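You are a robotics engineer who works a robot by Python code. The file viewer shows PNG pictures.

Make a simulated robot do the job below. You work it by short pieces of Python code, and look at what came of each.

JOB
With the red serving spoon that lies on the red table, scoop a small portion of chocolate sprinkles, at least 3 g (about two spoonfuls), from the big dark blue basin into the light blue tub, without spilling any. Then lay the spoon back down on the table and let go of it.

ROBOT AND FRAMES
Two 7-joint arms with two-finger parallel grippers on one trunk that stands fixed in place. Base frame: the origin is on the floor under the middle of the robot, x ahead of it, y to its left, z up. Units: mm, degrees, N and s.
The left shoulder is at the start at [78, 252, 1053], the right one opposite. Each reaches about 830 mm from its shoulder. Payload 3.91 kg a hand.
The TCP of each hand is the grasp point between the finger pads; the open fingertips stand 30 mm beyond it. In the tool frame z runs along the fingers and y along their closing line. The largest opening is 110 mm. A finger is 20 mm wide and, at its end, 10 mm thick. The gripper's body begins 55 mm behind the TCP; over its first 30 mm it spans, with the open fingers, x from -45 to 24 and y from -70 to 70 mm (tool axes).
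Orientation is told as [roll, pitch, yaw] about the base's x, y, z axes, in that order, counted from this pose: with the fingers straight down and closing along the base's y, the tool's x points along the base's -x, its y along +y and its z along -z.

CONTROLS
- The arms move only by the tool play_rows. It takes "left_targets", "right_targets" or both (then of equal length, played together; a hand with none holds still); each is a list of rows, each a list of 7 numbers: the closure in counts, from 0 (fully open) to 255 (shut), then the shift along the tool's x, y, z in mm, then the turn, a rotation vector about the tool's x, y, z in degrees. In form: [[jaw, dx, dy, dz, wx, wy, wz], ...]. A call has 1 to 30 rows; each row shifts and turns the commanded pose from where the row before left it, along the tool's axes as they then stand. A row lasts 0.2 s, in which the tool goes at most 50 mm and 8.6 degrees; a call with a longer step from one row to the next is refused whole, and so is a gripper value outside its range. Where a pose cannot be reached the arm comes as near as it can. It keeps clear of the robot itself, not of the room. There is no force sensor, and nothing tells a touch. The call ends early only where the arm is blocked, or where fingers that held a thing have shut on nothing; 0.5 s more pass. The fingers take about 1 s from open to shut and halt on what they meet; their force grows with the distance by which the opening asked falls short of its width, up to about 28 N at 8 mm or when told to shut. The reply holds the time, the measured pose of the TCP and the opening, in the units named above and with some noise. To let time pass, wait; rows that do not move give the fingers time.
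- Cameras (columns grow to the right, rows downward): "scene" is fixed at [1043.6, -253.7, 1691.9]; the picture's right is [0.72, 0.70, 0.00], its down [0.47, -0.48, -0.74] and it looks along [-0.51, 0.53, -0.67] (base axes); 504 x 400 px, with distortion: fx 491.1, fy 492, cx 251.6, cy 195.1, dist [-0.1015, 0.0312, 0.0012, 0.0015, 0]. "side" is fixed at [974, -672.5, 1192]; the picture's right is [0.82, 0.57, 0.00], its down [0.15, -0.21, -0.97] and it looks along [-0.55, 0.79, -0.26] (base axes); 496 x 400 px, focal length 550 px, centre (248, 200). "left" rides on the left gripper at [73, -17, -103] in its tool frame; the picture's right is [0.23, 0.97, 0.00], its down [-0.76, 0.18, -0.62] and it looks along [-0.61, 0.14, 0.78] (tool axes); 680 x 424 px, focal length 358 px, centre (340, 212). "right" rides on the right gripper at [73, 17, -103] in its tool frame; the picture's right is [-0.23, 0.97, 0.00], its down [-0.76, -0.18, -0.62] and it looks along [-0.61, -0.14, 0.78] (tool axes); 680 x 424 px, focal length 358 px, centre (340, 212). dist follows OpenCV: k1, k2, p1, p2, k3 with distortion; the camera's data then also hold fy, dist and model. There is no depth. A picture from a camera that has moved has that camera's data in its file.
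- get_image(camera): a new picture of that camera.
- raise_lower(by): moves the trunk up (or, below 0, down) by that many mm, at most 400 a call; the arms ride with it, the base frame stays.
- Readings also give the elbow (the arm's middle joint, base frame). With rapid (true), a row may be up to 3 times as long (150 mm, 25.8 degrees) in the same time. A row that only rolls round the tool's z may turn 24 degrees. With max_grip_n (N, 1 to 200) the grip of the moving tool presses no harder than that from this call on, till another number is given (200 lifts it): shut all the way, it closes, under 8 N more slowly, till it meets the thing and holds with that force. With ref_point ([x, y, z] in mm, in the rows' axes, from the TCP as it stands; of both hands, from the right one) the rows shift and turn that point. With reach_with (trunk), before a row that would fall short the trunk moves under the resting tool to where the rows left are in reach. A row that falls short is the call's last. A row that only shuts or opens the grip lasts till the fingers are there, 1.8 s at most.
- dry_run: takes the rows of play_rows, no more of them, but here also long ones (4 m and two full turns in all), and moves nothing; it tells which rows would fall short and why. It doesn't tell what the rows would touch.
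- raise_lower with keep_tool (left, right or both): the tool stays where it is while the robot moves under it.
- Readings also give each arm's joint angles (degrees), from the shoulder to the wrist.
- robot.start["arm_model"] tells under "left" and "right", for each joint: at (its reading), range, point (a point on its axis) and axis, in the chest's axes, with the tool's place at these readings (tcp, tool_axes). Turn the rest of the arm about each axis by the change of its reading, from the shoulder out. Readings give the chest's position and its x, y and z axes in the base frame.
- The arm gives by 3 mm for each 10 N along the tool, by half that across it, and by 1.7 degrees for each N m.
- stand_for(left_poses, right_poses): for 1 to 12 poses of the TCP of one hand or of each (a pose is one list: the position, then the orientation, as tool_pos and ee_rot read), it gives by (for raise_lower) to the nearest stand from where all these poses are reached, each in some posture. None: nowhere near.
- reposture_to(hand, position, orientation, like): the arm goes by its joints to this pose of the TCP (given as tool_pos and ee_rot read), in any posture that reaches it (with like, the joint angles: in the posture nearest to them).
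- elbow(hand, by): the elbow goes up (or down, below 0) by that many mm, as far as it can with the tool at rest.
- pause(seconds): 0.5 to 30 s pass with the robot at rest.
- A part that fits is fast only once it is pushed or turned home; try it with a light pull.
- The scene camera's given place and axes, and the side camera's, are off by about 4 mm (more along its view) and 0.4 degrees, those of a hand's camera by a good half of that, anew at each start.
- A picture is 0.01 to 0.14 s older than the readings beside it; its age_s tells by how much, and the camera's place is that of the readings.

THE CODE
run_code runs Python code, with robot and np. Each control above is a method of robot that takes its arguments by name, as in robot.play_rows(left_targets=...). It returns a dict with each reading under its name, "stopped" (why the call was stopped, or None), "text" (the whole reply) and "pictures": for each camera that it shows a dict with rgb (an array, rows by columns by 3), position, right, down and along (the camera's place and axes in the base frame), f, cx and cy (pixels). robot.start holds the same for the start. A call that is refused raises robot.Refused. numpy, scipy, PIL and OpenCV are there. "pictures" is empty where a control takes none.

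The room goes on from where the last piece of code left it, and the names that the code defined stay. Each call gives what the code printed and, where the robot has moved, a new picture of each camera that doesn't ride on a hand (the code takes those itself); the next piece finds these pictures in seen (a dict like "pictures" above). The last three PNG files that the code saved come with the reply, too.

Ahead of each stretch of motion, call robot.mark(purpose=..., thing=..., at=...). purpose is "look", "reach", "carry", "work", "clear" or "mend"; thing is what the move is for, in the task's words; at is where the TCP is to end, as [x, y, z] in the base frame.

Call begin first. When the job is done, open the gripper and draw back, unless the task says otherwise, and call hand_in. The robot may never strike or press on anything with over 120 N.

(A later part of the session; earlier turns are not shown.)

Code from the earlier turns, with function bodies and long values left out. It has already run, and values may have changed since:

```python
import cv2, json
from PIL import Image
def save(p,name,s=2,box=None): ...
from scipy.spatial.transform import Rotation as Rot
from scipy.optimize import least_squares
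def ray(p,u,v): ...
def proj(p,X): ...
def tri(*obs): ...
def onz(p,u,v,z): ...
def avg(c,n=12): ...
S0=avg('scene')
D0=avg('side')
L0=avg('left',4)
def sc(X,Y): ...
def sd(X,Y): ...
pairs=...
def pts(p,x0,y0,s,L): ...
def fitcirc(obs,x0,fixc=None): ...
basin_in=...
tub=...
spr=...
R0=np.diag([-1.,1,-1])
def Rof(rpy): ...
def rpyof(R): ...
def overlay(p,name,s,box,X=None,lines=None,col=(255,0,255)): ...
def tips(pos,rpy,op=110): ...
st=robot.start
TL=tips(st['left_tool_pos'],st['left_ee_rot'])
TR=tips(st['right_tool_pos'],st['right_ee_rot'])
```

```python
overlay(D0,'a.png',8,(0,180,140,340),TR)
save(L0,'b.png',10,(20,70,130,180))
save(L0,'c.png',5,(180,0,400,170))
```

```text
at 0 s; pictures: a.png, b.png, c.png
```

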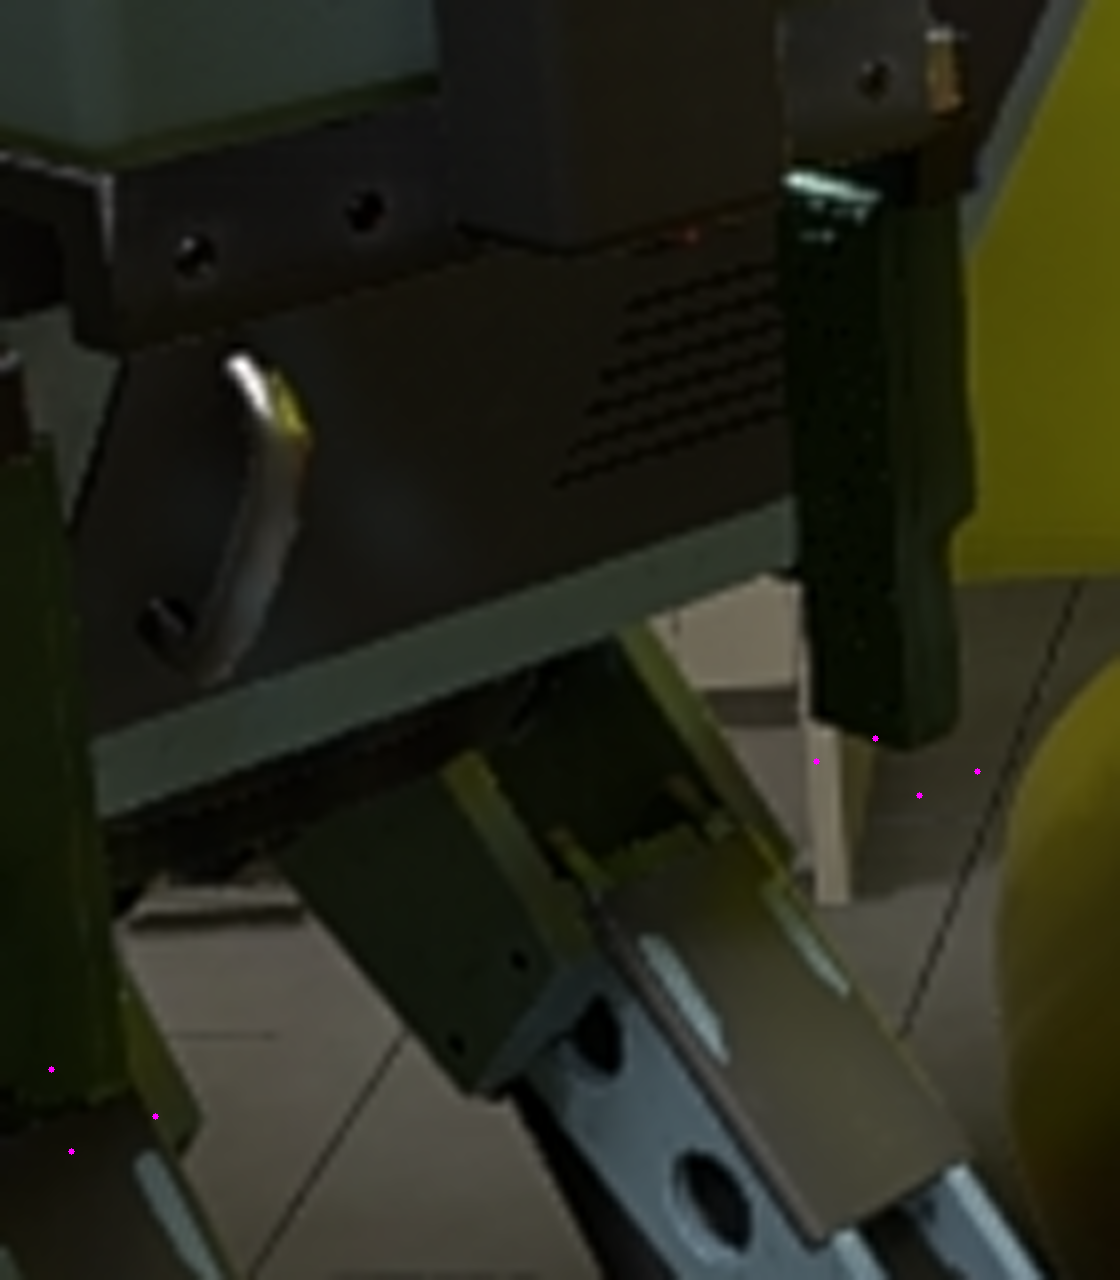

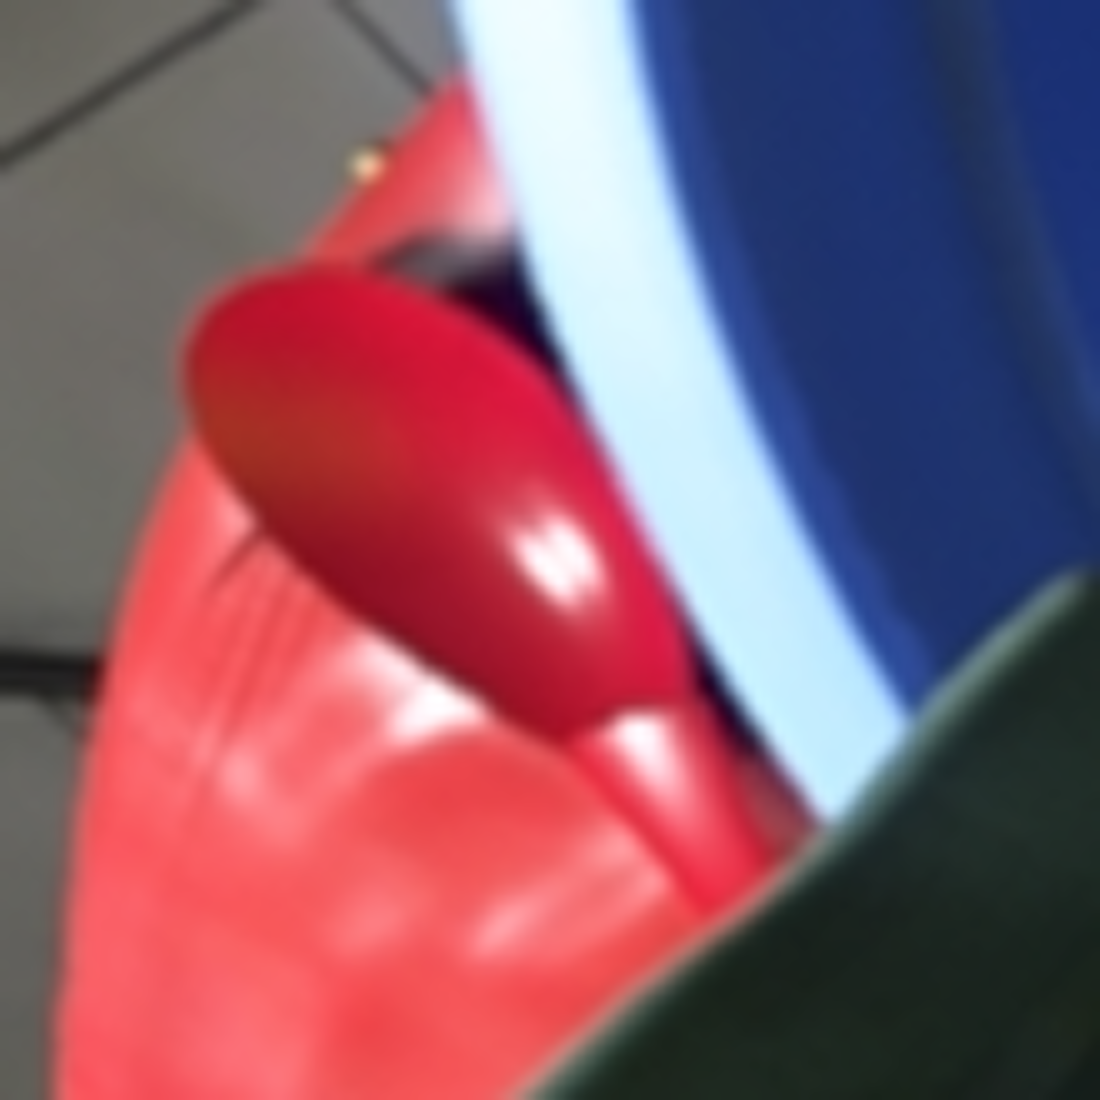

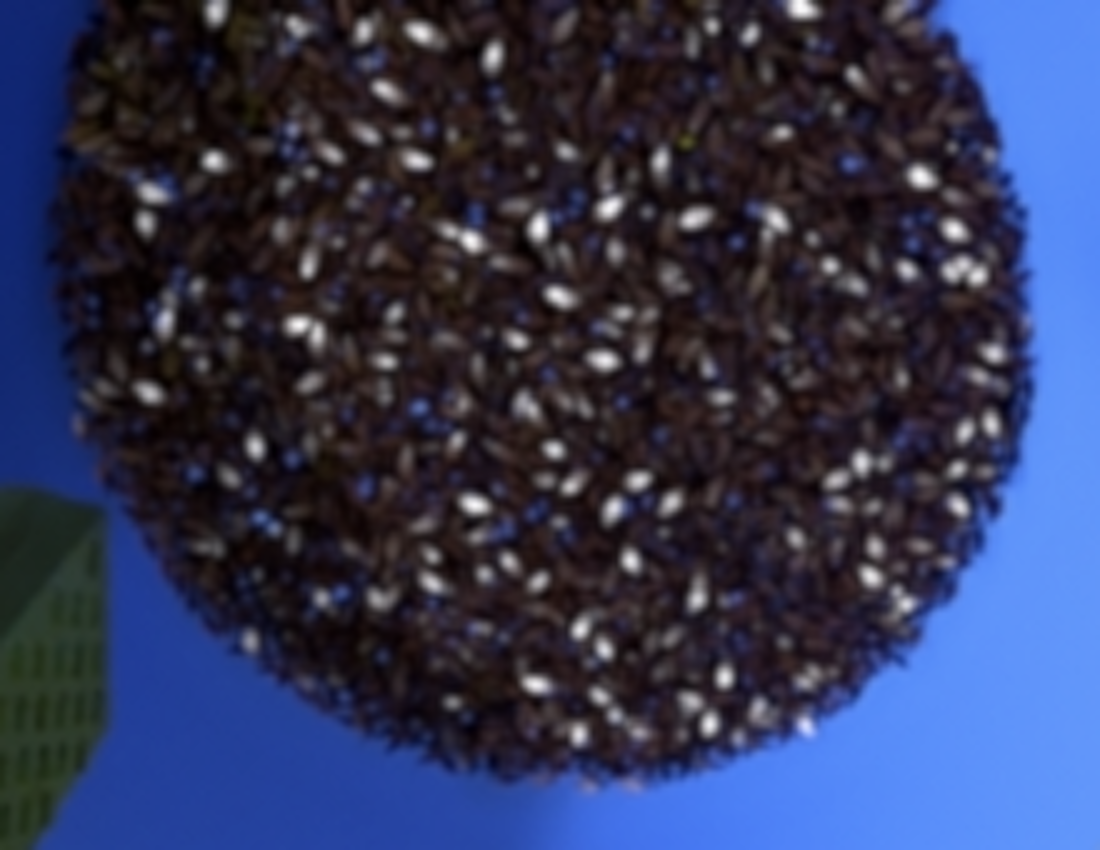

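```python
def adj(p,q):
    # q: shift in camera axes (3), rot vec in camera axes deg (3)
    C=np.stack([p['right'],p['down'],p['along']],1)
    C2=C@Rot.from_rotvec(q[3:6],degrees=True).as_matrix()
    o=dict(p);o['position']=np.array(p['position'])+C@q[:3];o['right'],o['down'],o['along']=C2.T;return o
def P1(p,x0,y0,s,X,Y): return (p,x0+(X+.5)/s-.5,y0+(Y+.5)/s-.5)
S0['id']='scene';D0['id']='side';L0['id']='left'
known=[]
def addk(p,X,du,dv,sig): 
    uv=proj(p,X)[0];known.append((p,np.array(X),uv+[du,dv],sig))
addk(S0,TL[:4].mean(0),-27/14,12/14,.5);addk(S0,TL[4:].mean(0),-20/14,14/14,.7)
addk(D0,TL[:4].mean(0),-3/14,-44/14,.5);addk(D0,TL[4:].mean(0),3/14,-38/14,.6)
addk(D0,TR[4:].mean(0),-9/8,-42/8,.7);addk(D0,TR[:4].mean(0),-12/8,-40/8,1.2)
addk(L0,TL[:4].mean(0),-4.5,1,2);addk(L0,TL[4:].mean(0),0,0,2)
ties={k:[sc(*a),sd(*b)] for k,(a,b) in pairs.items() if k[0]=='d'}
ties['nail2']=[sc(190,655),sd(328,679)]
ties['nail1']=[sc(97,322),sd(68,463),P1(L0,20,70,10,366,163)]
ties['neck']=[sc(342,285),sd(382,313),P1(L0,20,70,10,625,712)]
ties['hend']=[sc(853,440),sd(1040,413)]
circs={'basin':(basin_in,[419,431,846,140]),'tub':(tub,[430,717,857,99]),'spr':(spr,[422,430,735,100])}
def circres(p,u,v,q):
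    X=onz(p,u,v,q[2]); d=X[:2]-q[:2]; n=np.linalg.norm(d)
    a=proj(p,[np.r_[q[:2]+d/n*q[3],q[2]],np.r_[q[:2]+d/n*q[3]+np.array([-d[1],d[0]])/n,q[2]]])
    t=a[1]-a[0];t/=np.linalg.norm(t);e=np.array([u,v])-a[0]
    return t[0]*e[1]-t[1]*e[0]
def BA(verbose=True):
    ids=['scene','side','left'];tk=list(ties);ck=list(circs)
    x0=np.r_[np.zeros(18),np.concatenate([tri(*ties[k])[0] for k in tk]),np.concatenate([circs[k][1] for k in ck]),730]
    def unpack(x):
        Q={k:x[6*i:6*i+6] for i,k in enumerate(ids)}
        T={k:x[18+3*i:21+3*i] for i,k in enumerate(tk)};n=18+3*len(tk)
        C={k:x[n+4*i:n+4*i+4] for i,k in enumerate(ck)}
        return Q,T,C,x[-1]
    def res(x):
        Q,T,C,zt=unpack(x);cache={}
        def A(p):
            if id(p) not in cache: cache[id(p)]=adj(p,Q[p['id']])
            return cache[id(p)]
        out=[]
        for k in ids:
            s=.6 if k=='left' else 1
            out+=list(Q[k]/(s*np.array([3,3,5,.3,.3,.3])))
        for p,X,uv,sig in known: out+=list((proj(A(p),X)[0]-uv)/sig)
        for k in tk:
            for p,u,v in ties[k]: out+=list((proj(A(p),T[k])[0]-[u,v])/((.3 if k[0]=='d' else .7)*(3 if p['id']=='left' else 1)))
            if k[0]=='d': out.append((T[k][2]-zt)/.5)
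        for k in ck:
            for p,u,v in circs[k][0]: out.append(circres(A(p),u,v,C[k])/(1.5 if p['id']=='left' else .8))
        out+=list((C['basin'][:2]-C['spr'][:2])/1.5)
        return np.array(out)
    r=least_squares(res,x0,loss='soft_l1',f_scale=2)
    Q,T,C,zt=unpack(r.x)
    sdv=np.sqrt(np.diag(np.linalg.inv(r.jac.T@r.jac)));Qs,Ts,Cs,zs=unpack(sdv)
    if verbose:
        print('rms',np.sqrt(np.mean(r.fun**2)),'table',zt,zs)
        for k in Q: print(k,Q[k].round(2))
        for k in T: print(k,T[k].round(1),Ts[k].round(1))
        for k in C: print(k,C[k].round(1),Cs[k].round(1))
    return Q,T,C,zt
Q,T,C,zt=BA()
S=adj(S0,Q['scene']);D=adj(D0,Q['side']);L=adj(L0,Q['left'])
def circ(q,n=100):
    th=np.linspace(0,2*np.pi,n);return np.c_[q[0]+q[3]*np.cos(th),q[1]+q[3]*np.sin(th),np.full_like(th,q[2])]
ls=[circ(C[k]) for k in C]
overlay(S,'a.png',7,(195,115,395,270),None,ls);overlay(D,'b.png',8,(250,160,440,285),None,ls);overlay(L,'c.png',2,None,None,ls)
```

```text
rms 0.5697469200590995 table 718.7403659296789 1.4326822390586693
scene [ 0.95 -0.27  8.06  0.17  0.1   0.23]
side [ 2.69  2.81 -0.66 -0.21 -0.13 -0.04]
left [ 0.66 -0.38  2.11 -0.11  0.05  0.14]
d1 [620.7 285.3 718.7] [1.4 1.9 1.5]
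d2 [674.2 307.9 718.7] [1.4 2.  1.5]
d3 [704.9 232.2 718.6] [1.4 2.  1.5]
d4 [748.8 205.7 718.7] [1.5 2.  1.5]
d5 [748.8 226.5 718.6] [1.4 2.  1.5]
d6 [663.3 236.2 718.9] [1.4 1.9 1.5]
d7 [646.1 233.  718.9] [1.4 1.9 1.5]
d8 [641.2 275.6 718.9] [1.4 1.9 1.5]
nail2 [587.9 126.3 701.7] [2.1 2.8 2.6]
nail1 [508.2 173.1 701.1] [1.7 1.8 1.7]
neck [556.7 206.9 731.8] [1.6 1.9 1.7]
hend [665.9 262.7 720.2] [2.  3.2 2.7]
basin [420.8 433.  842.9 140.2] [0.9 0.9 0.9 0.5]
tub [432.2 722.6 853.3  99.6] [1.1 1.9 1.4 0.6]
spr [421.4 432.8 733.   99.3] [1.1 1.  2.3 0.9]
at 0 s; pictures: a.png, b.png, c.png
```

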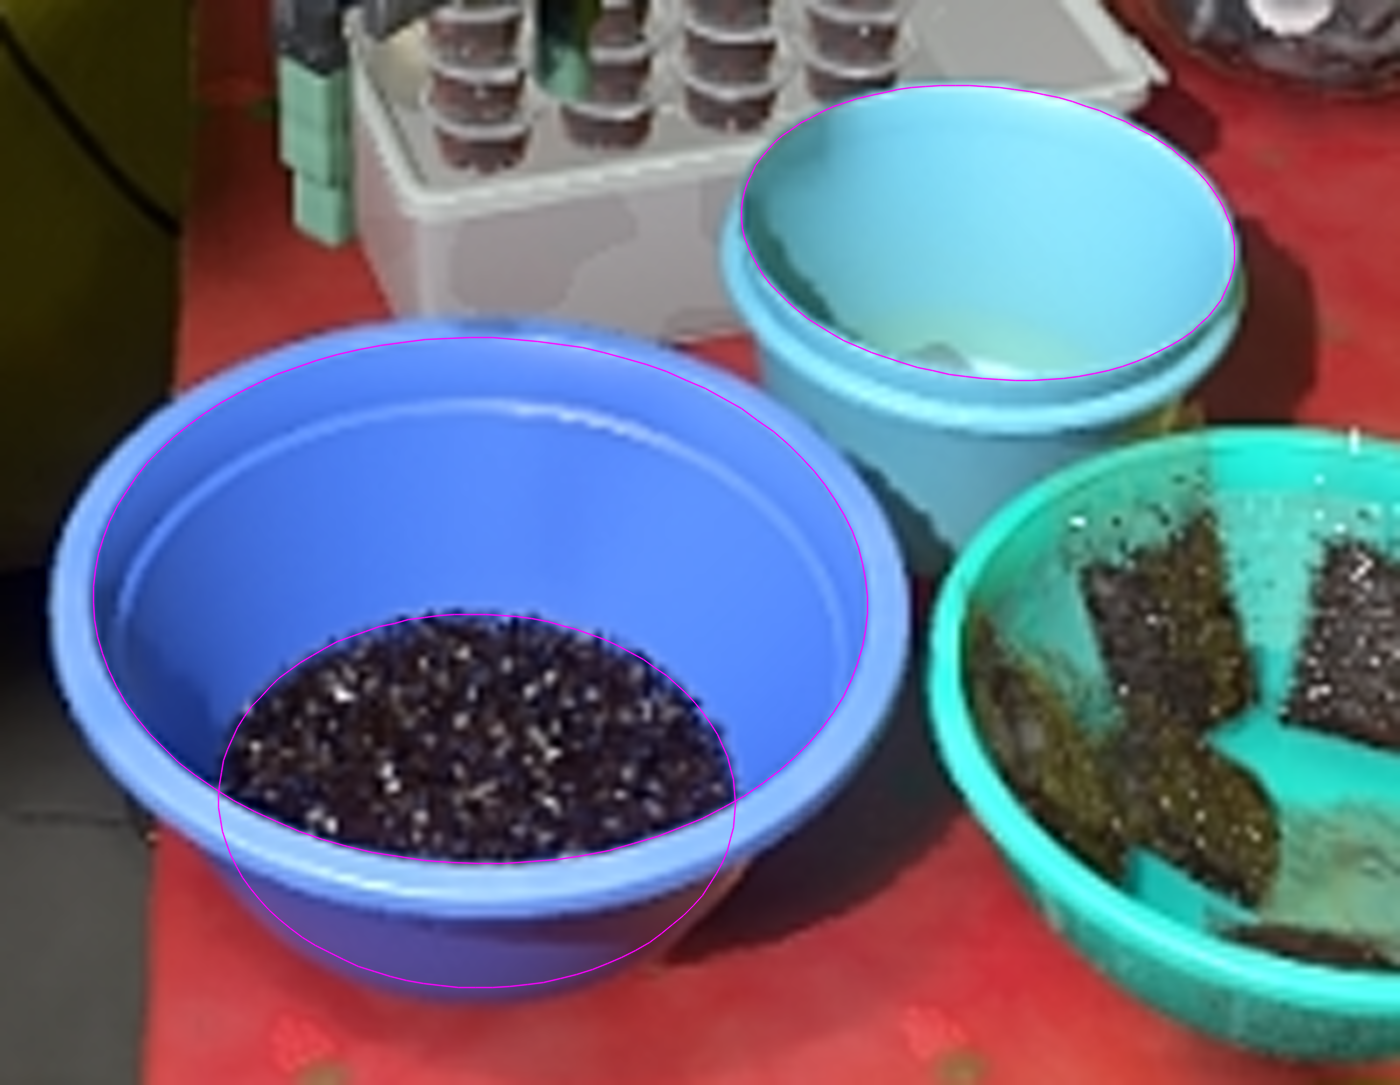

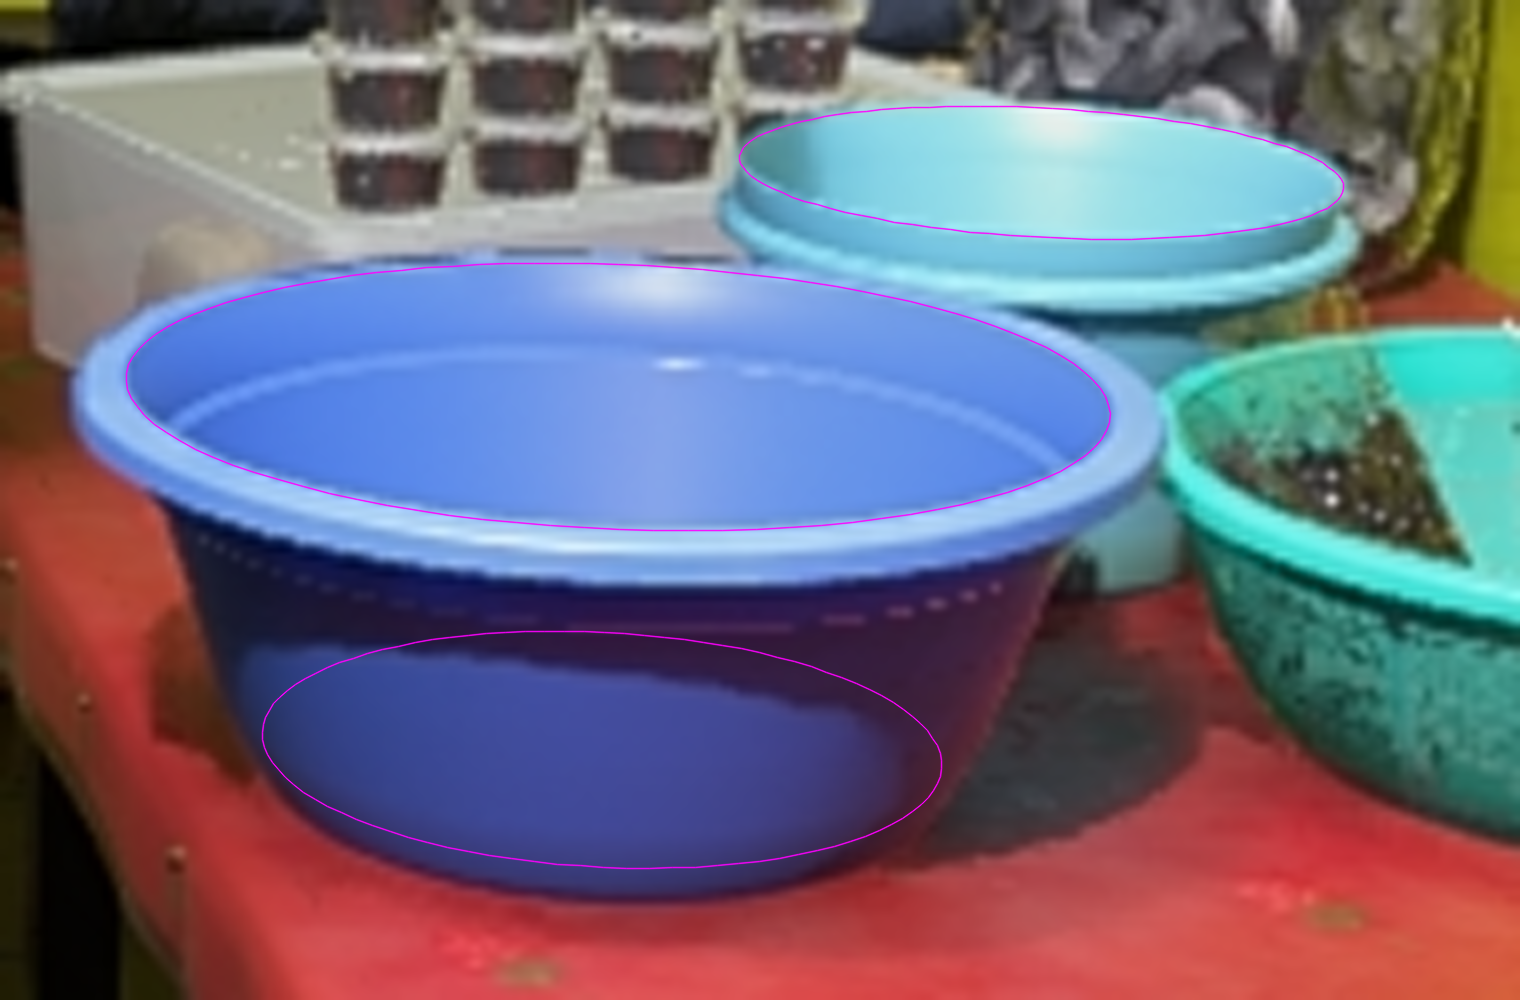

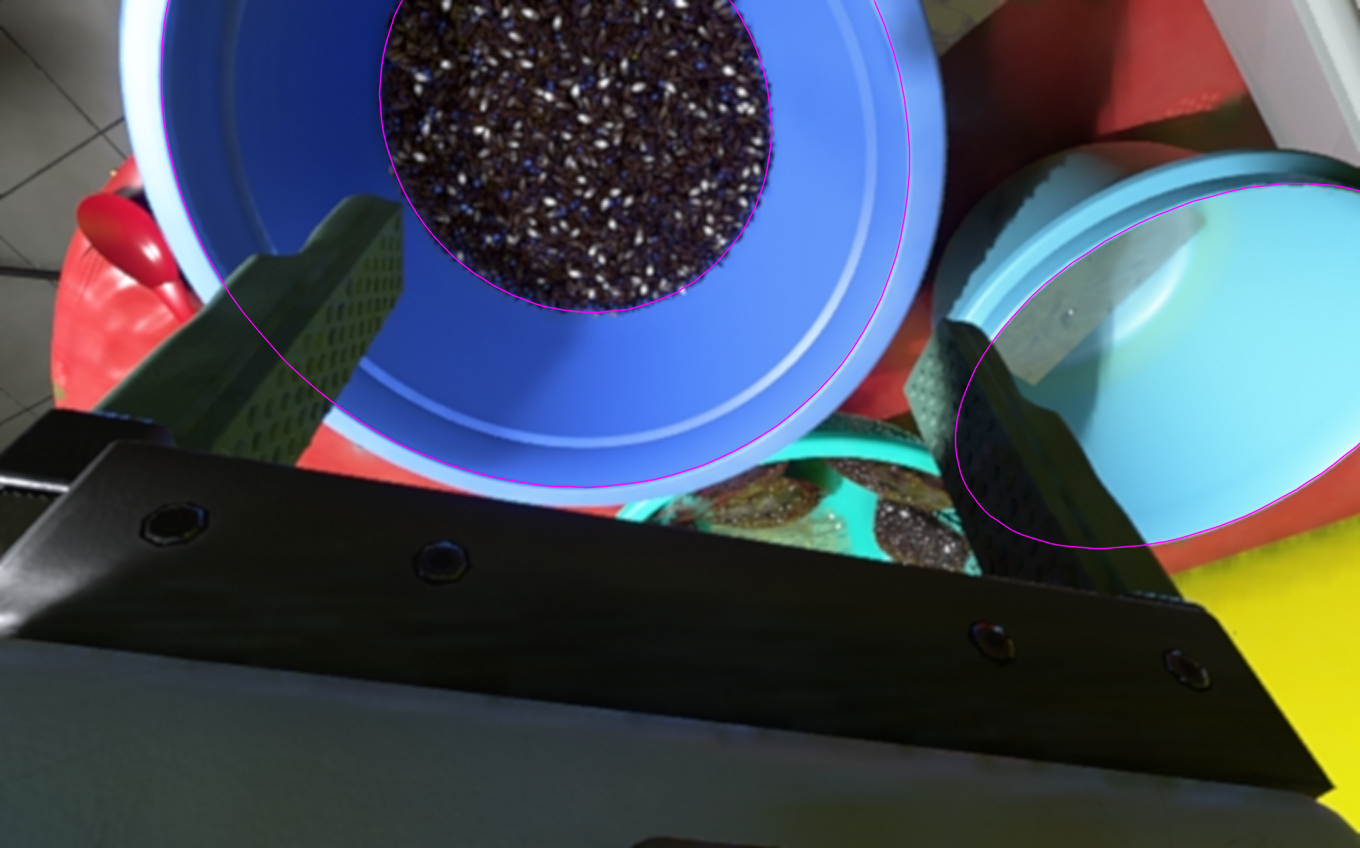

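```python
bc=C['basin'][:2].copy()
sil=[(165,505),(195,610),(225,690),(260,765),(300,812),(350,848),(450,885),(600,903),(750,895),(850,868),(920,825),(965,765),(1005,680),(1060,550)]
zs=np.array([719,722,725,729,733,740,750,760,780,800,820])
print('z',zs)
for p,u,v in pts(D,250,160,8,sil)+pts(S,195,115,7,[(215,860),(280,930),(380,985),(480,1000),(580,985),(680,935),(745,865)]):
    print(np.array([np.linalg.norm(onz(p,u,v,z)[:2]-bc) for z in zs]).round(0))
# spoon
def sc2(X,Y): return (S,)+sc(X,Y)[1:]
def sd2(X,Y): return (D,)+sd(X,Y)[1:]
rim=[sc2(*a) for a in [(105,245),(125,198),(190,170),(260,182),(320,225),(290,322),(220,330),(150,310),(115,280)]]+[sd2(*a) for a in [(89,292),(120,262),(180,248),(280,253),(350,275),(340,342),(250,354),(160,346),(110,322)]]+pts(L,20,70,10,[(185,370),(215,297),(310,262),(430,290),(530,365),(610,490),(670,610),(480,695),(350,612),(250,510),(200,430)])
def resf(q):
    cx,cy,cz,h,pit,a,b=q
    Rm=Rot.from_euler('ZY',[h,pit],degrees=True).as_matrix();n=Rm[:,2];c=np.array([cx,cy,cz]);out=[]
    for p,u,v in rim:
        o,d=ray(p,u,v);X=o+d*((c-o)@n)/(d@n);l=Rm.T@(X-c)
        out.append((np.hypot(l[0]/a,l[1]/b)-1)*25*(0.5 if p['id']=='side' else 1))
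    return out
r=least_squares(resf,[530,192,733,208,0,29,22]);print(r.x.round(1),r.fun.round(1))
def Rtool(head,lean,roll=0):
    # tool x toward heading (spoon bowl side); lean>0: fingers point toward heading
    return Rot.from_euler('ZXY',[head,roll,-lean],degrees=True).as_matrix()@np.diag([1.,-1,-1])
for lean in [0,15,20,25,30,35]:
    R=Rtool(207,lean);g=np.array([620,239,727.]);tcp=g-R[:,2]*26
    print(lean,tcp.round(),rpyof(R).round(1),robot.stand_for(left_poses=[list(tcp)+list(rpyof(R))])['text'])
```

```text
z [719 722 725 729 733 740 750 760 780 800 820]
[300. 291. 283. 272. 260. 241. 215. 190. 149. 129. 138.]
[195. 188. 181. 173. 164. 151. 135. 124. 122. 146. 186.]
[134. 129. 125. 120. 116. 111. 110. 116. 145. 185. 233.]
[100.  99.  99. 101. 103. 109. 123. 140. 181. 227. 276.]
[ 92.  95.  98. 103. 109. 120. 139. 160. 205. 252. 301.]
[ 92.  97. 102. 109. 117. 131. 153. 175. 222. 270. 318.]
[ 93. 100. 107. 116. 125. 141. 165. 189. 237. 285. 334.]
[ 92.  99. 106. 116. 126. 143. 167. 192. 240. 289. 338.]
[ 91.  98. 104. 113. 122. 138. 161. 185. 233. 281. 330.]
[ 91.  96. 100. 107. 115. 128. 150. 172. 218. 266. 315.]
[ 96.  97.  99. 102. 106. 116. 133. 152. 195. 242. 290.]
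[114. 112. 109. 107. 107. 108. 115. 127. 163. 207. 255.]
[169. 163. 157. 149. 142. 132. 121. 116. 128. 160. 204.]
[295. 286. 278. 267. 256. 237. 211. 187. 147. 129. 141.]
[103. 103. 104. 105. 106. 108. 111. 115. 125. 136. 149.]
[ 95.  97.  98. 101. 103. 107. 113. 120. 134. 149. 165.]
[ 94.  96.  99. 102. 105. 111. 119. 127. 144. 160. 177.]
[ 94.  96.  99. 102. 106. 112. 120. 129. 146. 163. 180.]
[ 94.  97.  99. 102. 105. 111. 119. 127. 143. 160. 176.]
[ 98. 100. 101. 103. 105. 109. 115. 122. 135. 150. 165.]
[106. 107. 107. 108. 108. 110. 113. 117. 126. 137. 150.]
[5.306e+02 1.929e+02 7.331e+02 2.049e+02 2.000e-01 2.740e+01 2.190e+01] [ 0.3  0.2  0.3 -1.1 -1.1  0.6 -0.1  0.5  0.9 -0.6  0.1  1.2  1.7  1.4
  0.4  0.3  0.7 -0.4  0.1 -1.1 -0.9  0.7  0.5 -2.   0.9 -0.1 -1.3 -0.7
  0.1]
0 [620. 239. 753.] [ 0.  0. 27.] by: -200.0
15 [626. 242. 752.] [ 0. 15. 27.] by: -200.0
20 [628. 243. 751.] [ 0. 20. 27.] by: -200.0
25 [630. 244. 751.] [-0. 25. 27.] by: -200.0
30 [632. 245. 750.] [ 0. 30. 27.] by: -300.0
35 [633. 246. 748.] [ 0. 35. 27.] by: -300.0
at 0 s; pictures: scene, side
```

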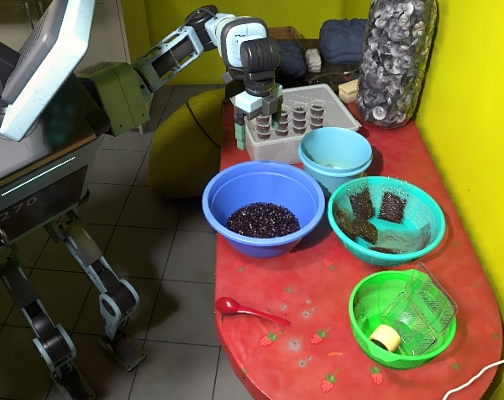

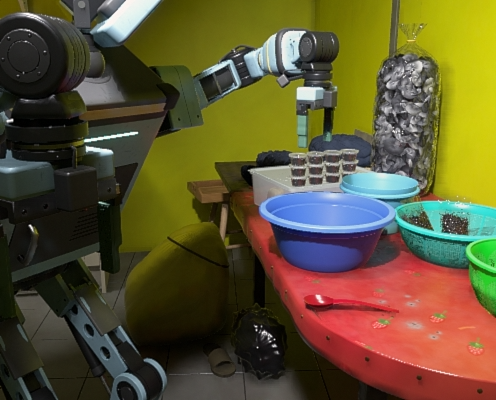

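```python
AM=st['arm_model']['left']
def fk(q):
    R=np.eye(3);t=np.zeros(3);P_=[]
    for i in range(7):
        p=np.array(AM['point'][i]);a=np.array(AM['axis'][i]);a=a/np.linalg.norm(a)
        P_.append(R@p+t)
        Ri=Rot.from_rotvec(a*np.radians(q[i]-AM['at'][i])).as_matrix()
        t=t+R@(p-Ri@p);R=R@Ri
    return R@np.array(AM['tcp'])+t,R@np.array(AM['tool_axes']).T,np.array(P_)
cp=np.array(st['chest position']);cR=np.array(st['chest axes']).T
p,R,Pj=fk(AM['at']);print(cp+cR@p,(cR@R).round(2));print((cp+Pj@cR.T).round())
def rowto(p0,Ra,p1,Rb,jaw): return [jaw]+list(Ra.T@(p1-p0))+list(Rot.from_matrix(Ra.T@Rb).as_rotvec(degrees=True))
p0=np.array(st['left_tool_pos']);Ra=Rof(st['left_ee_rot'])
for lean in [0,10,20,30]:
    R=Rtool(207,lean);g=np.array([620,239,727.]);tcp=g-R[:,2]*26
    print(lean,robot.dry_run(left_targets=[rowto(p0,Ra,tcp,R,0)])['text'])
```

```text
[ 366.34666  473.10985 1011.18696] [[-1. -0. -0.]
 [-0.  1. -0.]
 [-0.  0. -1.]]
[[  78.  183. 1053.]
 [  78.  253. 1053.]
 [  70.  349. 1079.]
 [  80.  573. 1147.]
 [ 178.  559. 1171.]
 [ 366.  473. 1201.]
 [ 366.  473. 1146.]]
0 every row is in reach
10 left hand would fall short: row 1 (row 1: joint 1, 2 at its end (1 is at the shoulder); short by 25.0 mm and 2.0 degrees; another posture of the arm reaches the last pose; with reach_with the robot looks for a place from which the rows are in reach)
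20 left hand would fall short: row 1 (row 1: joint 1, 2 at its end (1 is at the shoulder); short by 49.0 mm and 4.0 degrees; another posture of the arm reaches the last pose; with reach_with the robot looks for a place from which the rows are in reach)
30 left hand would fall short: row 1 (row 1: joint 1, 2 at its end (1 is at the shoulder); short by 74.0 mm and 6.0 degrees; the last pose is in reach with the trunk moved by -50.0 mm; with reach_with the robot looks for a place from which the rows are in reach)
at 0 s; pictures: scene, side
```

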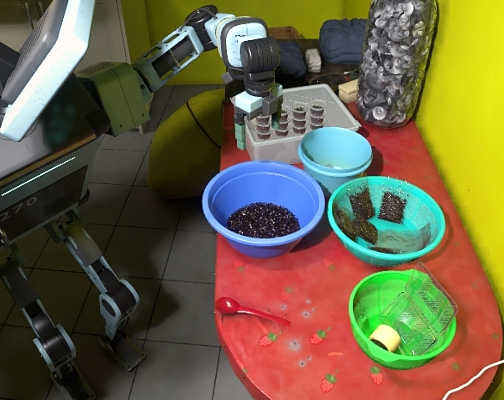

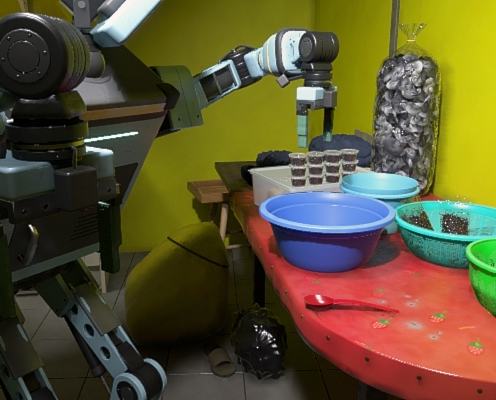

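```python
lo=np.array(AM['range'])[:,0];hi=np.array(AM['range'])[:,1]
_P=np.array(AM['point']);_A=np.array(AM['axis']);_A/=np.linalg.norm(_A,axis=1)[:,None];_at=np.array(AM['at'])
_K=[np.array([[0,-a[2],a[1]],[a[2],0,-a[0]],[-a[1],a[0],0]]) for a in _A]
_T=np.array(AM['tcp']);_TA=np.array(AM['tool_axes']).T
def fkJ(q,cp_=None,cR_=None):
    R=(cR if cR_ is None else cR_).copy();t=(cp if cp_ is None else cp_).copy();Ps=[];As=[]
    for i in range(7):
        Ps.append(R@_P[i]+t);As.append(R@_A[i]);a=np.radians(q[i]-_at[i])
        Ri=np.eye(3)+np.sin(a)*_K[i]+(1-np.cos(a))*_K[i]@_K[i]
        t=t+R@(_P[i]-Ri@_P[i]);R=R@Ri
    p=R@_T+t;Ps=np.array(Ps);As=np.array(As)
    J=np.r_[np.cross(As,p-Ps).T,As.T*200]
    return p,R@_TA,Ps,J
def ik(p,R,q0,cp_=None,cR_=None,it=80,m=2):
    q=np.array(q0,float)
    for k in range(it):
        pp,RR,Ps,J=fkJ(q,cp_,cR_)
        e=np.r_[p-pp,Rot.from_matrix(R@RR.T).as_rotvec()*200]
        if np.linalg.norm(e)<.3: break
        w=np.ones(7)
        for _ in range(2):
            Jw=J*w;dq=np.degrees(Jw.T@np.linalg.solve(Jw@Jw.T+100*np.eye(6),e))
            w[((q+dq)>hi-m)&(q>=hi-m-1e-6)|((q+dq)<lo+m)&(q<=lo+m+1e-6)]=0
        dq*=min(1,15/max(np.abs(dq).max(),1e-9));q=np.clip(q+dq,lo+m,hi-m)
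    return q,np.linalg.norm(e),Ps
rng=np.random.default_rng(0)
def fam(p,R,dz=0,n=60,show=8):
    out=[]
    for i in range(n):
        q,e,Ps=ik(p,R,rng.uniform(lo,hi),cp+[0,0,dz])
        if e<1 and q[5]<0: out.append(np.r_[q,Ps[3],np.minimum(q-lo,hi-q).min()])
    out=sorted(out,key=lambda a:a[1])
    if out:
        for i in np.unique(np.linspace(0,len(out)-1,show).astype(int)): print('   ',out[i].round().astype(int))
np.set_printoptions(suppress=True,linewidth=160)
for dz in [0,-50,-100]:
  for lean in [10,20,25]:
    R=Rtool(207,lean);g=np.array([620,239,727.]);tcp=g-R[:,2]*26
    print('grasp',dz,lean);fam(tcp,R,dz,show=5)
```

```text
grasp 0 10
    [ 131  -21  133   59 -120  -71    0  396  154 1076    2]
    [  89   17  -35   59   46 -110   48  359  336  893    5]
    [ 132   21 -137   59  132  -66   48  396  350 1082   10]
    [ 122   27 -113   59  111  -75   55  387  377 1039   34]
    [110  29 -86  59  90 -88  57 377 385 986  27]
grasp 0 20
    [ 102  -15   61   41  -58 -109    7  389  189  950    6]
    [  99  -13   49   41  -46 -112   10  386  198  936    3]
    [ 127   13 -145   41  151  -78   35  406  313 1054    2]
    [  98   17  -48   41   63 -107   44  382  327  937    8]
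    [ 116   21 -105   41  114  -88   44  396  344 1009   27]
grasp 0 25
    [ 111  -10   90   26  -82 -103   11  404  226  985   12]
    [ 109  -10   80   25  -72 -105   12  402  227  978   10]
    [ 120   -6  137   26 -127  -93   14  409  238 1014   10]
    [ 116   14 -113   26  124  -94   36  404  305 1001   21]
    [ 114   14 -105   25  117  -95   36  402  307  995   20]
grasp -50 10
    [ 138  -21  137   62 -125  -73    0  391  153 1064    2]
    [ 140  -18  145   62 -133  -70    3  392  167 1077    2]
    [  99   25  -53   62   66 -107   56  371  371  894    8]
    [ 133   26 -124   62  122  -75   54  387  375 1040   23]
    [120  30 -97  62 100 -87  58 380 393 984  28]
grasp -50 20
    [ 113  -20   82   46  -80 -107    1  397  167  952    3]
    [ 107  -19   67   46  -66 -113    3  394  173  928    2]
    [ 134  -11  145   46 -136  -84    9  406  205 1042    2]
    [ 131   18 -133   46  140  -83   41  400  337 1028   14]
    [ 109   23  -70   46   86 -104   50  388  355  935   11]
grasp -50 25
    [ 116  -14   91   34  -86 -108    7  405  201  962    7]
    [ 122  -13  115   34 -107 -101    7  408  207  988   10]
    [ 128   -8  139   34 -130  -94   11  411  223 1010    8]
    [ 129   -7  145   34 -136  -93   12  411  229 1014    2]
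    [ 115   19  -88   34  103 -102   43  399  332  959   13]
grasp -100 10
    [ 144  -21  139   64 -129  -76    1  383  153 1047    2]
    [ 103   25  -52   64   69 -112   58  377  373  866    3]
    [ 106   27  -59   64   75 -109   59  378  381  881    6]
    [ 113   30  -73   64   86 -102   60  378  393  910   13]
    [122  31 -91  64  99 -93  60 379 397 949  22]
grasp -100 20
    [ 117  -21   80   48  -80 -112    0  398  161  924    2]
    [ 116  -21   78   48  -78 -113    1  398  162  920    2]
    [ 109   22  -58   48   78 -113   52  390  353  891    2]
    [ 109   22  -59   48   79 -113   52  390  353  891    2]
    [ 121   25  -92   48  106 -100   51  392  366  944   15]
grasp -100 25
    [ 121  -16   92   38  -88 -112    5  406  192  939    3]
    [ 131  -12  127   38 -120 -101    8  407  206  982   11]
    [ 135   -8  145   38 -137  -96   12  407  223  998    2]
    [ 112   19  -65   38   85 -113   47  398  336  907    2]
    [ 117   21  -81   38   99 -108   47  399  341  926    7]
at 0 s; pictures: none, as the robot has not moved
```

```python
tip0=np.array([506.2,180.6,733.]);hd=207.2
s_=np.array([np.cos(np.radians(hd)),np.sin(np.radians(hd)),0]);n_=np.array([-s_[1],s_[0],0])
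for X,Y in [(400,312),(480,310),(560,315),(640,325),(720,340),(800,359),(880,381),(960,399),(1030,413),(240,372)]:
    o,d=ray(*sd2(X,Y));Xp=o+d*((tip0-o)@n_)/(d@n_);print(round((Xp-tip0)@s_,1),round(Xp[2]-zt,1),Xp.round(1))
for (a,b,z) in [((360,257),(340,322),732),((500,292),(485,338),731),((640,345),(622,388),726),((760,385),(742,437),722),((830,412),(815,460),721)]:
    A_=onz(*sc2(*a),z);B_=onz(*sc2(*b),z);print('w',round((A_-tip0)@s_),round((A_-tip0)@n_,1),round((B_-tip0)@n_,1))
def Rsp(head,pitch,roll=0): return Rot.from_euler('ZYX',[head,pitch,roll],degrees=True).as_matrix()
lean=22
Rg=Rtool(hd,lean);g=tip0-s_*125;g[2]=724.5;pg=g-Rg[:,2]*30
Rst=Rsp(hd,0).T@Rg;pst=Rsp(hd,0).T@(pg-tip0)
def tool(tip,head,pitch,roll=0):
    R=Rsp(head,pitch,roll);return np.array(tip)+R@pst,R@Rst
tc=C['tub'][:2].copy()
def hv(h): return np.array([np.cos(np.radians(h)),np.sin(np.radians(h))])
for h in [180,150,120,90]:
    for nm,tp,pi in [('start',np.r_[bc-hv(h)*10,723],35),('wall',np.r_[bc+hv(h)*88,723],35),('level',np.r_[bc+hv(h)*105,750],0),('up',np.r_[bc+hv(h)*90,890],0),('tub',np.r_[tc,890],0),('dump',np.r_[tc,810],55)]:
        print(h,nm);fam(*tool(tp,h,pi),n=30,show=3)
```

```text
-60.3 14.2 [559.8 208.2 732.9]
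-75.2 15.6 [573.1 215.  734.3]
-90.2 15.5 [586.4 221.8 734.2]
-105.2 14.4 [599.7 228.7 733.2]
-120.1 12.3 [613.  235.5 731.1]
-135.1 9.4 [626.4 242.4 728.1]
-150.1 5.9 [639.7 249.2 724.6]
-165.0 3.2 [652.9 256.  721.9]
-178.0 1.2 [664.5 261.9 719.9]
-30.5 -0.3 [533.4 194.6 718.4]
w -59 -7.8 10.6
w -93 -8.6 4.5
w -127 -7.2 5.3
w -155 -7.2 7.5
w -172 -5.3 8.1
180 start
    [ 140  -18  120  102  -88  -61  -83  392  172 1135    5]
    [ 141   69 -122  102   86  -63   33  217  555 1082   25]
    [ -10  144   -1  102  132  -25   14  283  447 1232    3]
180 wall
    [  54   84  -27  122   75  -77   35  121  582 1016   22]
    [ 138   87 -115  122   77  -70   37  126  583 1053   22]
    [   2  145  -16  122  115  -14   28  238  450 1270    2]
180 level
    [  91  -18   65   91  -81 -112  -69  361  175  894    3]
    [  80   60  -49   91   79 -113   25  229  528  940    2]
    [ -24  145    5   91  142  -58    6  323  441 1180    2]
180 up
    [ 133  -21   99   90 -120  -94  -67  395  161 1107    2]
    [ 113  -19   71   90 -102 -113  -75  398  170 1006    2]
    [  -7  145    6   90  144  -76    5  275  441 1246    2]
180 tub
180 dump
    [ 133   24   93   67  -68  -88  -92  366  415 1101   27]
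    [  58   82   -5   67   87  -75  -23  126  581 1019   40]
    [   3  131  -34   67 -162  -42  -70  203  513 1220    2]
150 start
    [  61   41   -8  107   53 -112   -9  224  469  844    3]
    [ 154   63 -139  107   96  -54    7  232  541 1119    8]
    [ -10  137   10  107  121  -31   -4  267  476 1213   10]
150 wall
    [  41   48   11  119   61 -112  -11  137  504  841    3]
    [  51   84  -24  119   82  -75    1  117  583 1019   25]
    [   2  145  -17  119  152  -15  -39  239  451 1268    2]
150 level
    [  80  -21   50   99  -74 -112  -94  324  155  849    2]
    [  85   60  -58   99   73 -113    4  237  527  949    2]
    [ -23  145   11   99  123  -58   -4  322  439 1184    2]
150 up
    [ 161  -17  138   99 -153  -62  -71  345  172 1236    6]
    [ 135   62 -100   99   98 -111    7  257  532 1085    4]
    [  -9  136   23   99  121  -83   -3  264  474 1221   11]
150 tub
150 dump
    [ 139   29  100   59  -81  -97 -116  345  440 1123   18]
    [ 117   85  -75   59  112  -79  -57  136  581 1055   36]
    [   2  100   24   59  129  -71  -62  135  579 1097   35]
120 start
    [  58   44  -10  114   63 -112  -28  210  479  846    3]
    [ 78  66 -45 114  80 -87 -20 203 548 959  28]
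    [ -16  122   27  114  106  -47  -22  236  528 1156   25]
120 wall
    [ 153   -9  130  116 -100  -60 -154  376  225 1201   14]
    [ 158   85 -136  116   95  -68  -32  129  583 1062   11]
    [   1  143  -16  116  161  -23  -77  238  458 1261    3]
120 level
    [  67  -21   36  110  -64 -113 -119  276  152  804    2]
    [  83   61  -59  110   65 -112  -19  227  532  948    3]
    [ -20  145   12  110  105  -55  -14  316  438 1195    2]
120 up
    [ 148   62 -115  111   95 -104  -14  248  533 1118   11]
    [ 131   64  -94  111   89 -113  -14  250  538 1075    2]
    [  -1  145   14  111  118  -70  -24  254  438 1268    2]
120 tub
    [ 123   -4   85   75 -106  -81 -131  412  262 1058   19]
    [ 156   64 -134   75   89  -94  -54  230  541 1126   13]
    [ -10  145   -8   75  133  -63  -66  282  447 1232    2]
120 dump
    [ 133   33   96   49  -83 -113 -137  336  459 1099    2]
    [ 158   78 -131   49  133  -90  -91  165  573 1090   12]
    [ -28  142  -58   49 -118  -96 -134  301  478 1158    5]
90 start
    [ 62  63 -27 122  82 -97 -46 181 544 925  18]
    [ 157   69 -140  122  101  -60  -47  204  556 1112    7]
    [ -52  105   75  122   95  -71  -45  193  566 1055   14]
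90 wall
    [  45   55    4  113   75 -113  -66  147  526  873    2]
    [  98   84  -72  113   97  -78  -64  137  581 1035   31]
    [ -28   97   49  113  101  -72  -65  143  580 1067   31]
90 level
    [  57  -19   30  121  -53 -111 -145  233  156  773    4]
    [  72   64  -50  121   54 -110  -45  196  542  937    5]
    [ -16  145    8  121   85  -49  -23  305  440 1210    2]
90 up
    [ 163   63 -132  125   89  -95  -36  219  540 1148    7]
    [ -56  111   95  125   81 -113  -37  225  553 1059    2]
    [   7  145   10  125  106  -61  -40  224  439 1288    2]
90 tub
    [ 160   -3  125  104 -134  -35 -162  353  262 1243   10]
    [ -46   94   83  104   71 -101  -75  132  582 1060   14]
    [  10  145  -21  104  118  -44  -79  207  452 1287    2]
90 dump
    [ 141   38  112   39 -114 -113 -160  313  480 1119    2]
    [ 128   74  -88   39  114 -113 -118  198  564 1065    2]
    [ -21  131  -29   39 -162 -101 -146  259  515 1152    2]
at 0 s; pictures: none, as the robot has not moved
```

```python
green=pts(S,0,0,3,[(1050,900),(1075,845),(1150,812),(1230,820),(1365,990),(1335,1050),(1270,1075),(1100,1025),(1060,960)])+pts(D,0,0,3,[(1398,755),(1420,728),(1480,714),(1425,785),(1480,808)])
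print('green',fitcirc(green,[800,400,820,110]))
teal=pts(S,0,0,3,[(985,640),(1020,565),(1130,528),(1250,565),(1335,680),(1300,745),(1190,778),(1060,740)])+pts(D,0,0,3,[(1185,635),(1230,608),(1320,603),(1450,613),(1230,685),(1350,708),(1470,712)])
print('teal',fitcirc(teal,[660,620,820,140]))
for nm,a,b in [('cup1',(790,345),(893,466)),('cup3',(897,322),(997,457)),('cup4',(953,312),(1049,453)),('traycorner',(762,434),(868,567)),('trayfar',(697,295),(748,512))]:
    print(nm,tri(P1(S,0,0,3,*a),P1(D,0,0,3,*b)))
lean=22
Rg=Rtool(hd,lean)
pre=np.array([565,212,870.])
qpre,e,Ps=ik(pre,Rg,[135,30,-115,60,115,-90,45]);print(qpre.round(),e)
fam(pre,Rg)
for t in np.linspace(0,1,11):
    p,R,Ps,J=fkJ(_at+(qpre-_at)*t);print(p.round(),rpyof(R).round(),Ps[3].round())
```

```text
green (array([858.7, 386.9, 830.9, 109.9]), array([-0.1,  1. ,  0.2, -0.7, -0.6,  1. , -0.3,  0.5, -1.2,  0.2, -0.4,  0.2,  0.4, -0.5]))
teal (array([669.1, 625.6, 814.5, 147.5]), array([-0. , -0.6,  1.2, -0.5, -0.1, -0.3,  0.2,  0.1, -1.1,  0.8,  0.3,  1.2,  2. ,  0.4, -0.6]))
cup1 (array([231.6092629 , 630.19612043, 914.83451803]), [3.2, 3.2])
cup3 (array([283.07663869, 731.9116627 , 915.1203778 ]), [0.1, 0.1])
cup4 (array([311.14038824, 785.35442951, 914.45168883]), [0.6, 0.6])
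traycorner (array([227.33332988, 596.19285975, 825.56097156]), [3.2, 3.2])
trayfar (array([ -5.3800353 , 734.96875051, 825.09187681]), [2.2, 2.2])
[ 134.   32. -112.   73.  124.  -88.   62.] 0.0016936401357376322
    [ 149   22 -143   73  150  -76   49  371  359 1173    4]
    [ 140   30 -123   73  132  -83   59  371  395 1127   24]
    [ 106   31  -61   73   91 -113   70  369  399  981    2]
    [ 106   31  -61   73   91 -113   70  369  399  981    2]
    [ 107   31  -62   73   92 -112   70  369  400  984    3]
[ 366.  473. 1011.] [0. 0. 0.] [  80.  573. 1147.]
[377. 475. 976.] [-10.   2.   7.] [  86.  583. 1103.]
[394. 462. 941.] [-19.   6.  11.] [ 104.  585. 1063.]
[417. 437. 910.] [-25.  12.  13.] [ 133.  581. 1030.]
[441. 401. 885.] [-30.  17.  13.] [ 169.  571. 1006.]
[466. 359. 868.] [-31.  22.  12.] [210. 554. 994.]
[487. 315. 857.] [-30.  27.  12.] [252. 532. 994.]
[507. 275. 851.] [-25.  30.  13.] [ 292.  505. 1007.]
[525. 243. 851.] [-18.  30.  16.] [ 327.  474. 1030.]
[543. 221. 856.] [-9. 28. 21.] [ 353.  441. 1062.]
[565. 212. 870.] [ 0. 22. 27.] [ 371.  405. 1101.]
at 0 s; pictures: none, as the robot has not moved
```

```python
def handpts(op=110):
    L_=[[x,s*(op/2+y),z] for s in(-1,1) for y in(0,12) for x in(-10,10) for z in (30,0,-30)]
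    L_+=[[x,y,z] for x in(-45,24) for y in(-70,-35,0,35,70) for z in(-55,-100)]
    L_+=[[73+x,-17+y,-103+z] for x in(-18,22) for y in(-25,25) for z in(-22,18)]
    L_+=[[55*np.cos(a),55*np.sin(a),z] for a in np.arange(0,6.28,.5) for z in(-120,-190)]
    return np.array(L_,float)
for pre,ln in [((550,212,940),15),((550,212,960),12),((540,220,970),10),((555,212,950),22)]:
    pre=np.array(pre,float);Rp=Rtool(hd,ln)
    qpre,e,Ps=ik(pre,Rp,[148,32,-125,75,128,-90,60]);print(pre,ln,qpre.round(),round(e,1))
    mz=[]
    for t in np.linspace(0,1,21):
        p,R,Ps,J=fkJ(_at+(qpre-_at)*t);H=p+handpts()@R.T;mz.append((H[:,2].min(),p[2]))
    print(np.min(mz,0))
```

```text
[550. 212. 940.] 15 [ 150.   33. -122.   82.  129.  -84.   65.] 0.0
[838.7922028  899.16447383]
[550. 212. 960.] 12 [ 153.   33. -122.   84.  128.  -84.   67.] 0.1
[848.66204634 909.52767432]
[540. 220. 970.] 10 [ 156.   35. -123.   88.  127.  -84.   69.] 0.1
[856.64391817 917.3463905 ]
[555. 212. 950.] 22 [ 148.   31. -121.   75.  135.  -91.   61.] 0.0
[836.6906201  897.59091717]
at 0 s; pictures: none, as the robot has not moved
```

```python
def rimclear(H):
    r=np.linalg.norm(H[:,:2]-bc,axis=1);dr=np.maximum(np.abs(r-148)-9,0);return np.hypot(dr,np.maximum(H[:,2]-845,0)).min()
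for pre in [(540,220,980),(540,220,1000),(520,250,1000),(500,300,1000),(560,230,1000)]:
  for ln in (5,12):
    pre=np.array(pre,float);Rp=Rtool(hd,ln);best=[]
    for j1 in (140,150,160,166):
        q0=np.array([j1,32,-125-(j1-155)*1.5,85,128,-90,60])
        qpre,e,Ps=ik(pre,Rp,q0)
        mz=[]
        for t in np.linspace(0,1,31):
            p,R,Ps,J=fkJ(_at+(qpre-_at)*t);H=p+handpts()@R.T;mz.append((H[:,2].min(),p[2],rimclear(H)))
        print(pre,ln,qpre.round(),round(e,1),np.min(mz,0).round())
```

```text
[540. 220. 980.] 5 [ 150.   39. -110.   91.  116.  -89.   75.] 0.0 [869. 926.  41.]
[540. 220. 980.] 5 [ 157.   36. -120.   91.  122.  -83.   72.] 0.1 [864. 924.  31.]
[540. 220. 980.] 5 [ 162.   33. -129.   91.  128.  -78.   69.] 0.1 [860. 922.  21.]
[540. 220. 980.] 5 [ 165.   31. -134.   91.  131.  -76.   67.] 0.2 [857. 920.  17.]
[540. 220. 980.] 12 [ 148.   38. -108.   86.  121.  -93.   72.] 0.1 [866. 924.  40.]
[540. 220. 980.] 12 [ 154.   35. -119.   86.  127.  -88.   69.] 0.0 [861. 921.  29.]
[540. 220. 980.] 12 [ 159.   33. -128.   86.  133.  -83.   65.] 0.0 [856. 918.  19.]
[540. 220. 980.] 12 [ 162.   31. -133.   86.  137.  -81.   63.] 0.1 [854. 917.  14.]
[ 540.  220. 1000.] 5 [ 151.   38. -109.   90.  117.  -91.   75.] 0.0 [876. 933.  52.]
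[ 540.  220. 1000.] 5 [ 158.   36. -119.   90.  123.  -86.   72.] 0.1 [871. 931.  42.]
[ 540.  220. 1000.] 5 [ 164.   33. -129.   90.  129.  -81.   68.] 0.1 [866. 928.  31.]
[ 540.  220. 1000.] 5 [ 167.   31. -133.   90.  133.  -78.   66.] 0.1 [864. 927.  25.]
[ 540.  220. 1000.] 12 [ 149.   37. -108.   84.  122.  -95.   72.] 0.2 [873. 931.  51.]
[ 540.  220. 1000.] 12 [ 155.   35. -118.   84.  128.  -90.   68.] 0.0 [868. 928.  40.]
[ 540.  220. 1000.] 12 [ 161.   32. -127.   84.  134.  -86.   64.] 0.0 [862. 925.  29.]
[ 540.  220. 1000.] 12 [ 164.   30. -132.   84.  138.  -83.   62.] 0.1 [860. 923.  23.]
[ 520.  250. 1000.] 5 [ 153.   44. -109.   95.  116.  -92.   75.] 0.0 [883. 939.  67.]
[ 520.  250. 1000.] 5 [ 160.   42. -120.   95.  122.  -86.   72.] 0.2 [877. 935.  55.]
[ 520.  250. 1000.] 5 [ 167.   38. -130.   95.  127.  -81.   68.] 0.0 [872. 932.  41.]
[ 520.  250. 1000.] 5 [ 168.   37. -132.   95.  129.  -80.   67.] 0.0 [871. 932.  39.]
[ 520.  250. 1000.] 12 [ 151.   43. -108.   90.  121.  -96.   72.] 0.0 [880. 937.  66.]
[ 520.  250. 1000.] 12 [ 158.   41. -119.   90.  127.  -90.   68.] 0.1 [874. 933.  54.]
[ 520.  250. 1000.] 12 [ 164.   38. -129.   90.  133.  -86.   64.] 0.0 [868. 929.  40.]
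[ 520.  250. 1000.] 12 [ 167.   36. -134.   90.  136.  -83.   62.] 0.1 [865. 928.  33.]
[ 500.  300. 1000.] 5 [ 154.   53. -109.   99.  114.  -95.   71.] 0.0 [890. 943.  84.]
[ 500.  300. 1000.] 5 [ 163.   50. -122.   99.  119.  -89.   68.] 0.0 [883. 939.  78.]
[ 500.  300. 1000.] 5 [ 168.   48. -129.   99.  123.  -85.   66.] 0.0 [879. 936.  66.]
[ 500.  300. 1000.] 5 [ 167.   48. -128.   99.  122.  -86.   67.] 0.1 [880. 937.  68.]
[ 500.  300. 1000.] 12 [ 152.   51. -108.   94.  119.  -98.   69.] 0.0 [887. 941.  82.]
[ 500.  300. 1000.] 12 [ 160.   49. -121.   94.  125.  -93.   65.] 0.0 [880. 937.  77.]
[ 500.  300. 1000.] 12 [ 167.   45. -132.   94.  130.  -88.   61.] 0.2 [873. 932.  59.]
[ 500.  300. 1000.] 12 [ 168.   45. -133.   94.  130.  -87.   61.] 0.0 [872. 931.  58.]
[ 560.  230. 1000.] 5 [ 150.   37. -109.   84.  116.  -92.   71.] 0.3 [870. 928.  46.]
[ 560.  230. 1000.] 5 [ 157.   35. -119.   84.  123.  -87.   68.] 0.0 [865. 924.  35.]
[ 560.  230. 1000.] 5 [ 162.   32. -129.   84.  129.  -82.   65.] 0.0 [859. 921.  24.]
[ 560.  230. 1000.] 5 [ 164.   30. -133.   84.  133.  -80.   62.] 0.1 [856. 919.  18.]
[ 560.  230. 1000.] 12 [ 148.   36. -108.   78.  121.  -96.   68.] 0.0 [866. 925.  45.]
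[ 560.  230. 1000.] 12 [ 154.   34. -118.   78.  128.  -92.   65.] 0.1 [860. 921.  33.]
[ 560.  230. 1000.] 12 [ 159.   31. -128.   78.  134.  -87.   61.] 0.0 [855. 917.  21.]
[ 560.  230. 1000.] 12 [ 161.   29. -132.   78.  138.  -85.   59.] 0.1 [852. 915.  16.]
at 0 s; pictures: none, as the robot has not moved
```

```python
def brief(r):
    print('stopped',r['stopped'],'t',r['time_s'],'pos',r['left_tool_pos'],'rot',r['left_ee_rot'],'open',r['left_opening'],'\n q',r['left_joint angles'],'elbow',r['left_elbow'],'chest',r['chest position'])
robot.mark(purpose='reach',thing='red serving spoon',at=[623,241,752])
r=robot.reposture_to(hand='left',position=[520,250,1000],orientation=list(rpyof(Rtool(hd,10))),like=[152,43,-109,92,120,-94,73])
brief(r);last=r
L1=avg('left',4);L1['id']='left';save(L1,'a.png',2)
```

```text
stopped None t 4.4 pos [520.6, 250.1, 999.6] rot [0.0, 9.9, 27.2] open 110.0 
 q [148.7, 44.2, -104.7, 91.5, 117.9, -96.3, 73.5] elbow [314.3, 459.0, 1155.9] chest [61.1, 0.5, 1063.5]
at 4 s; pictures: scene, side, a.png
```

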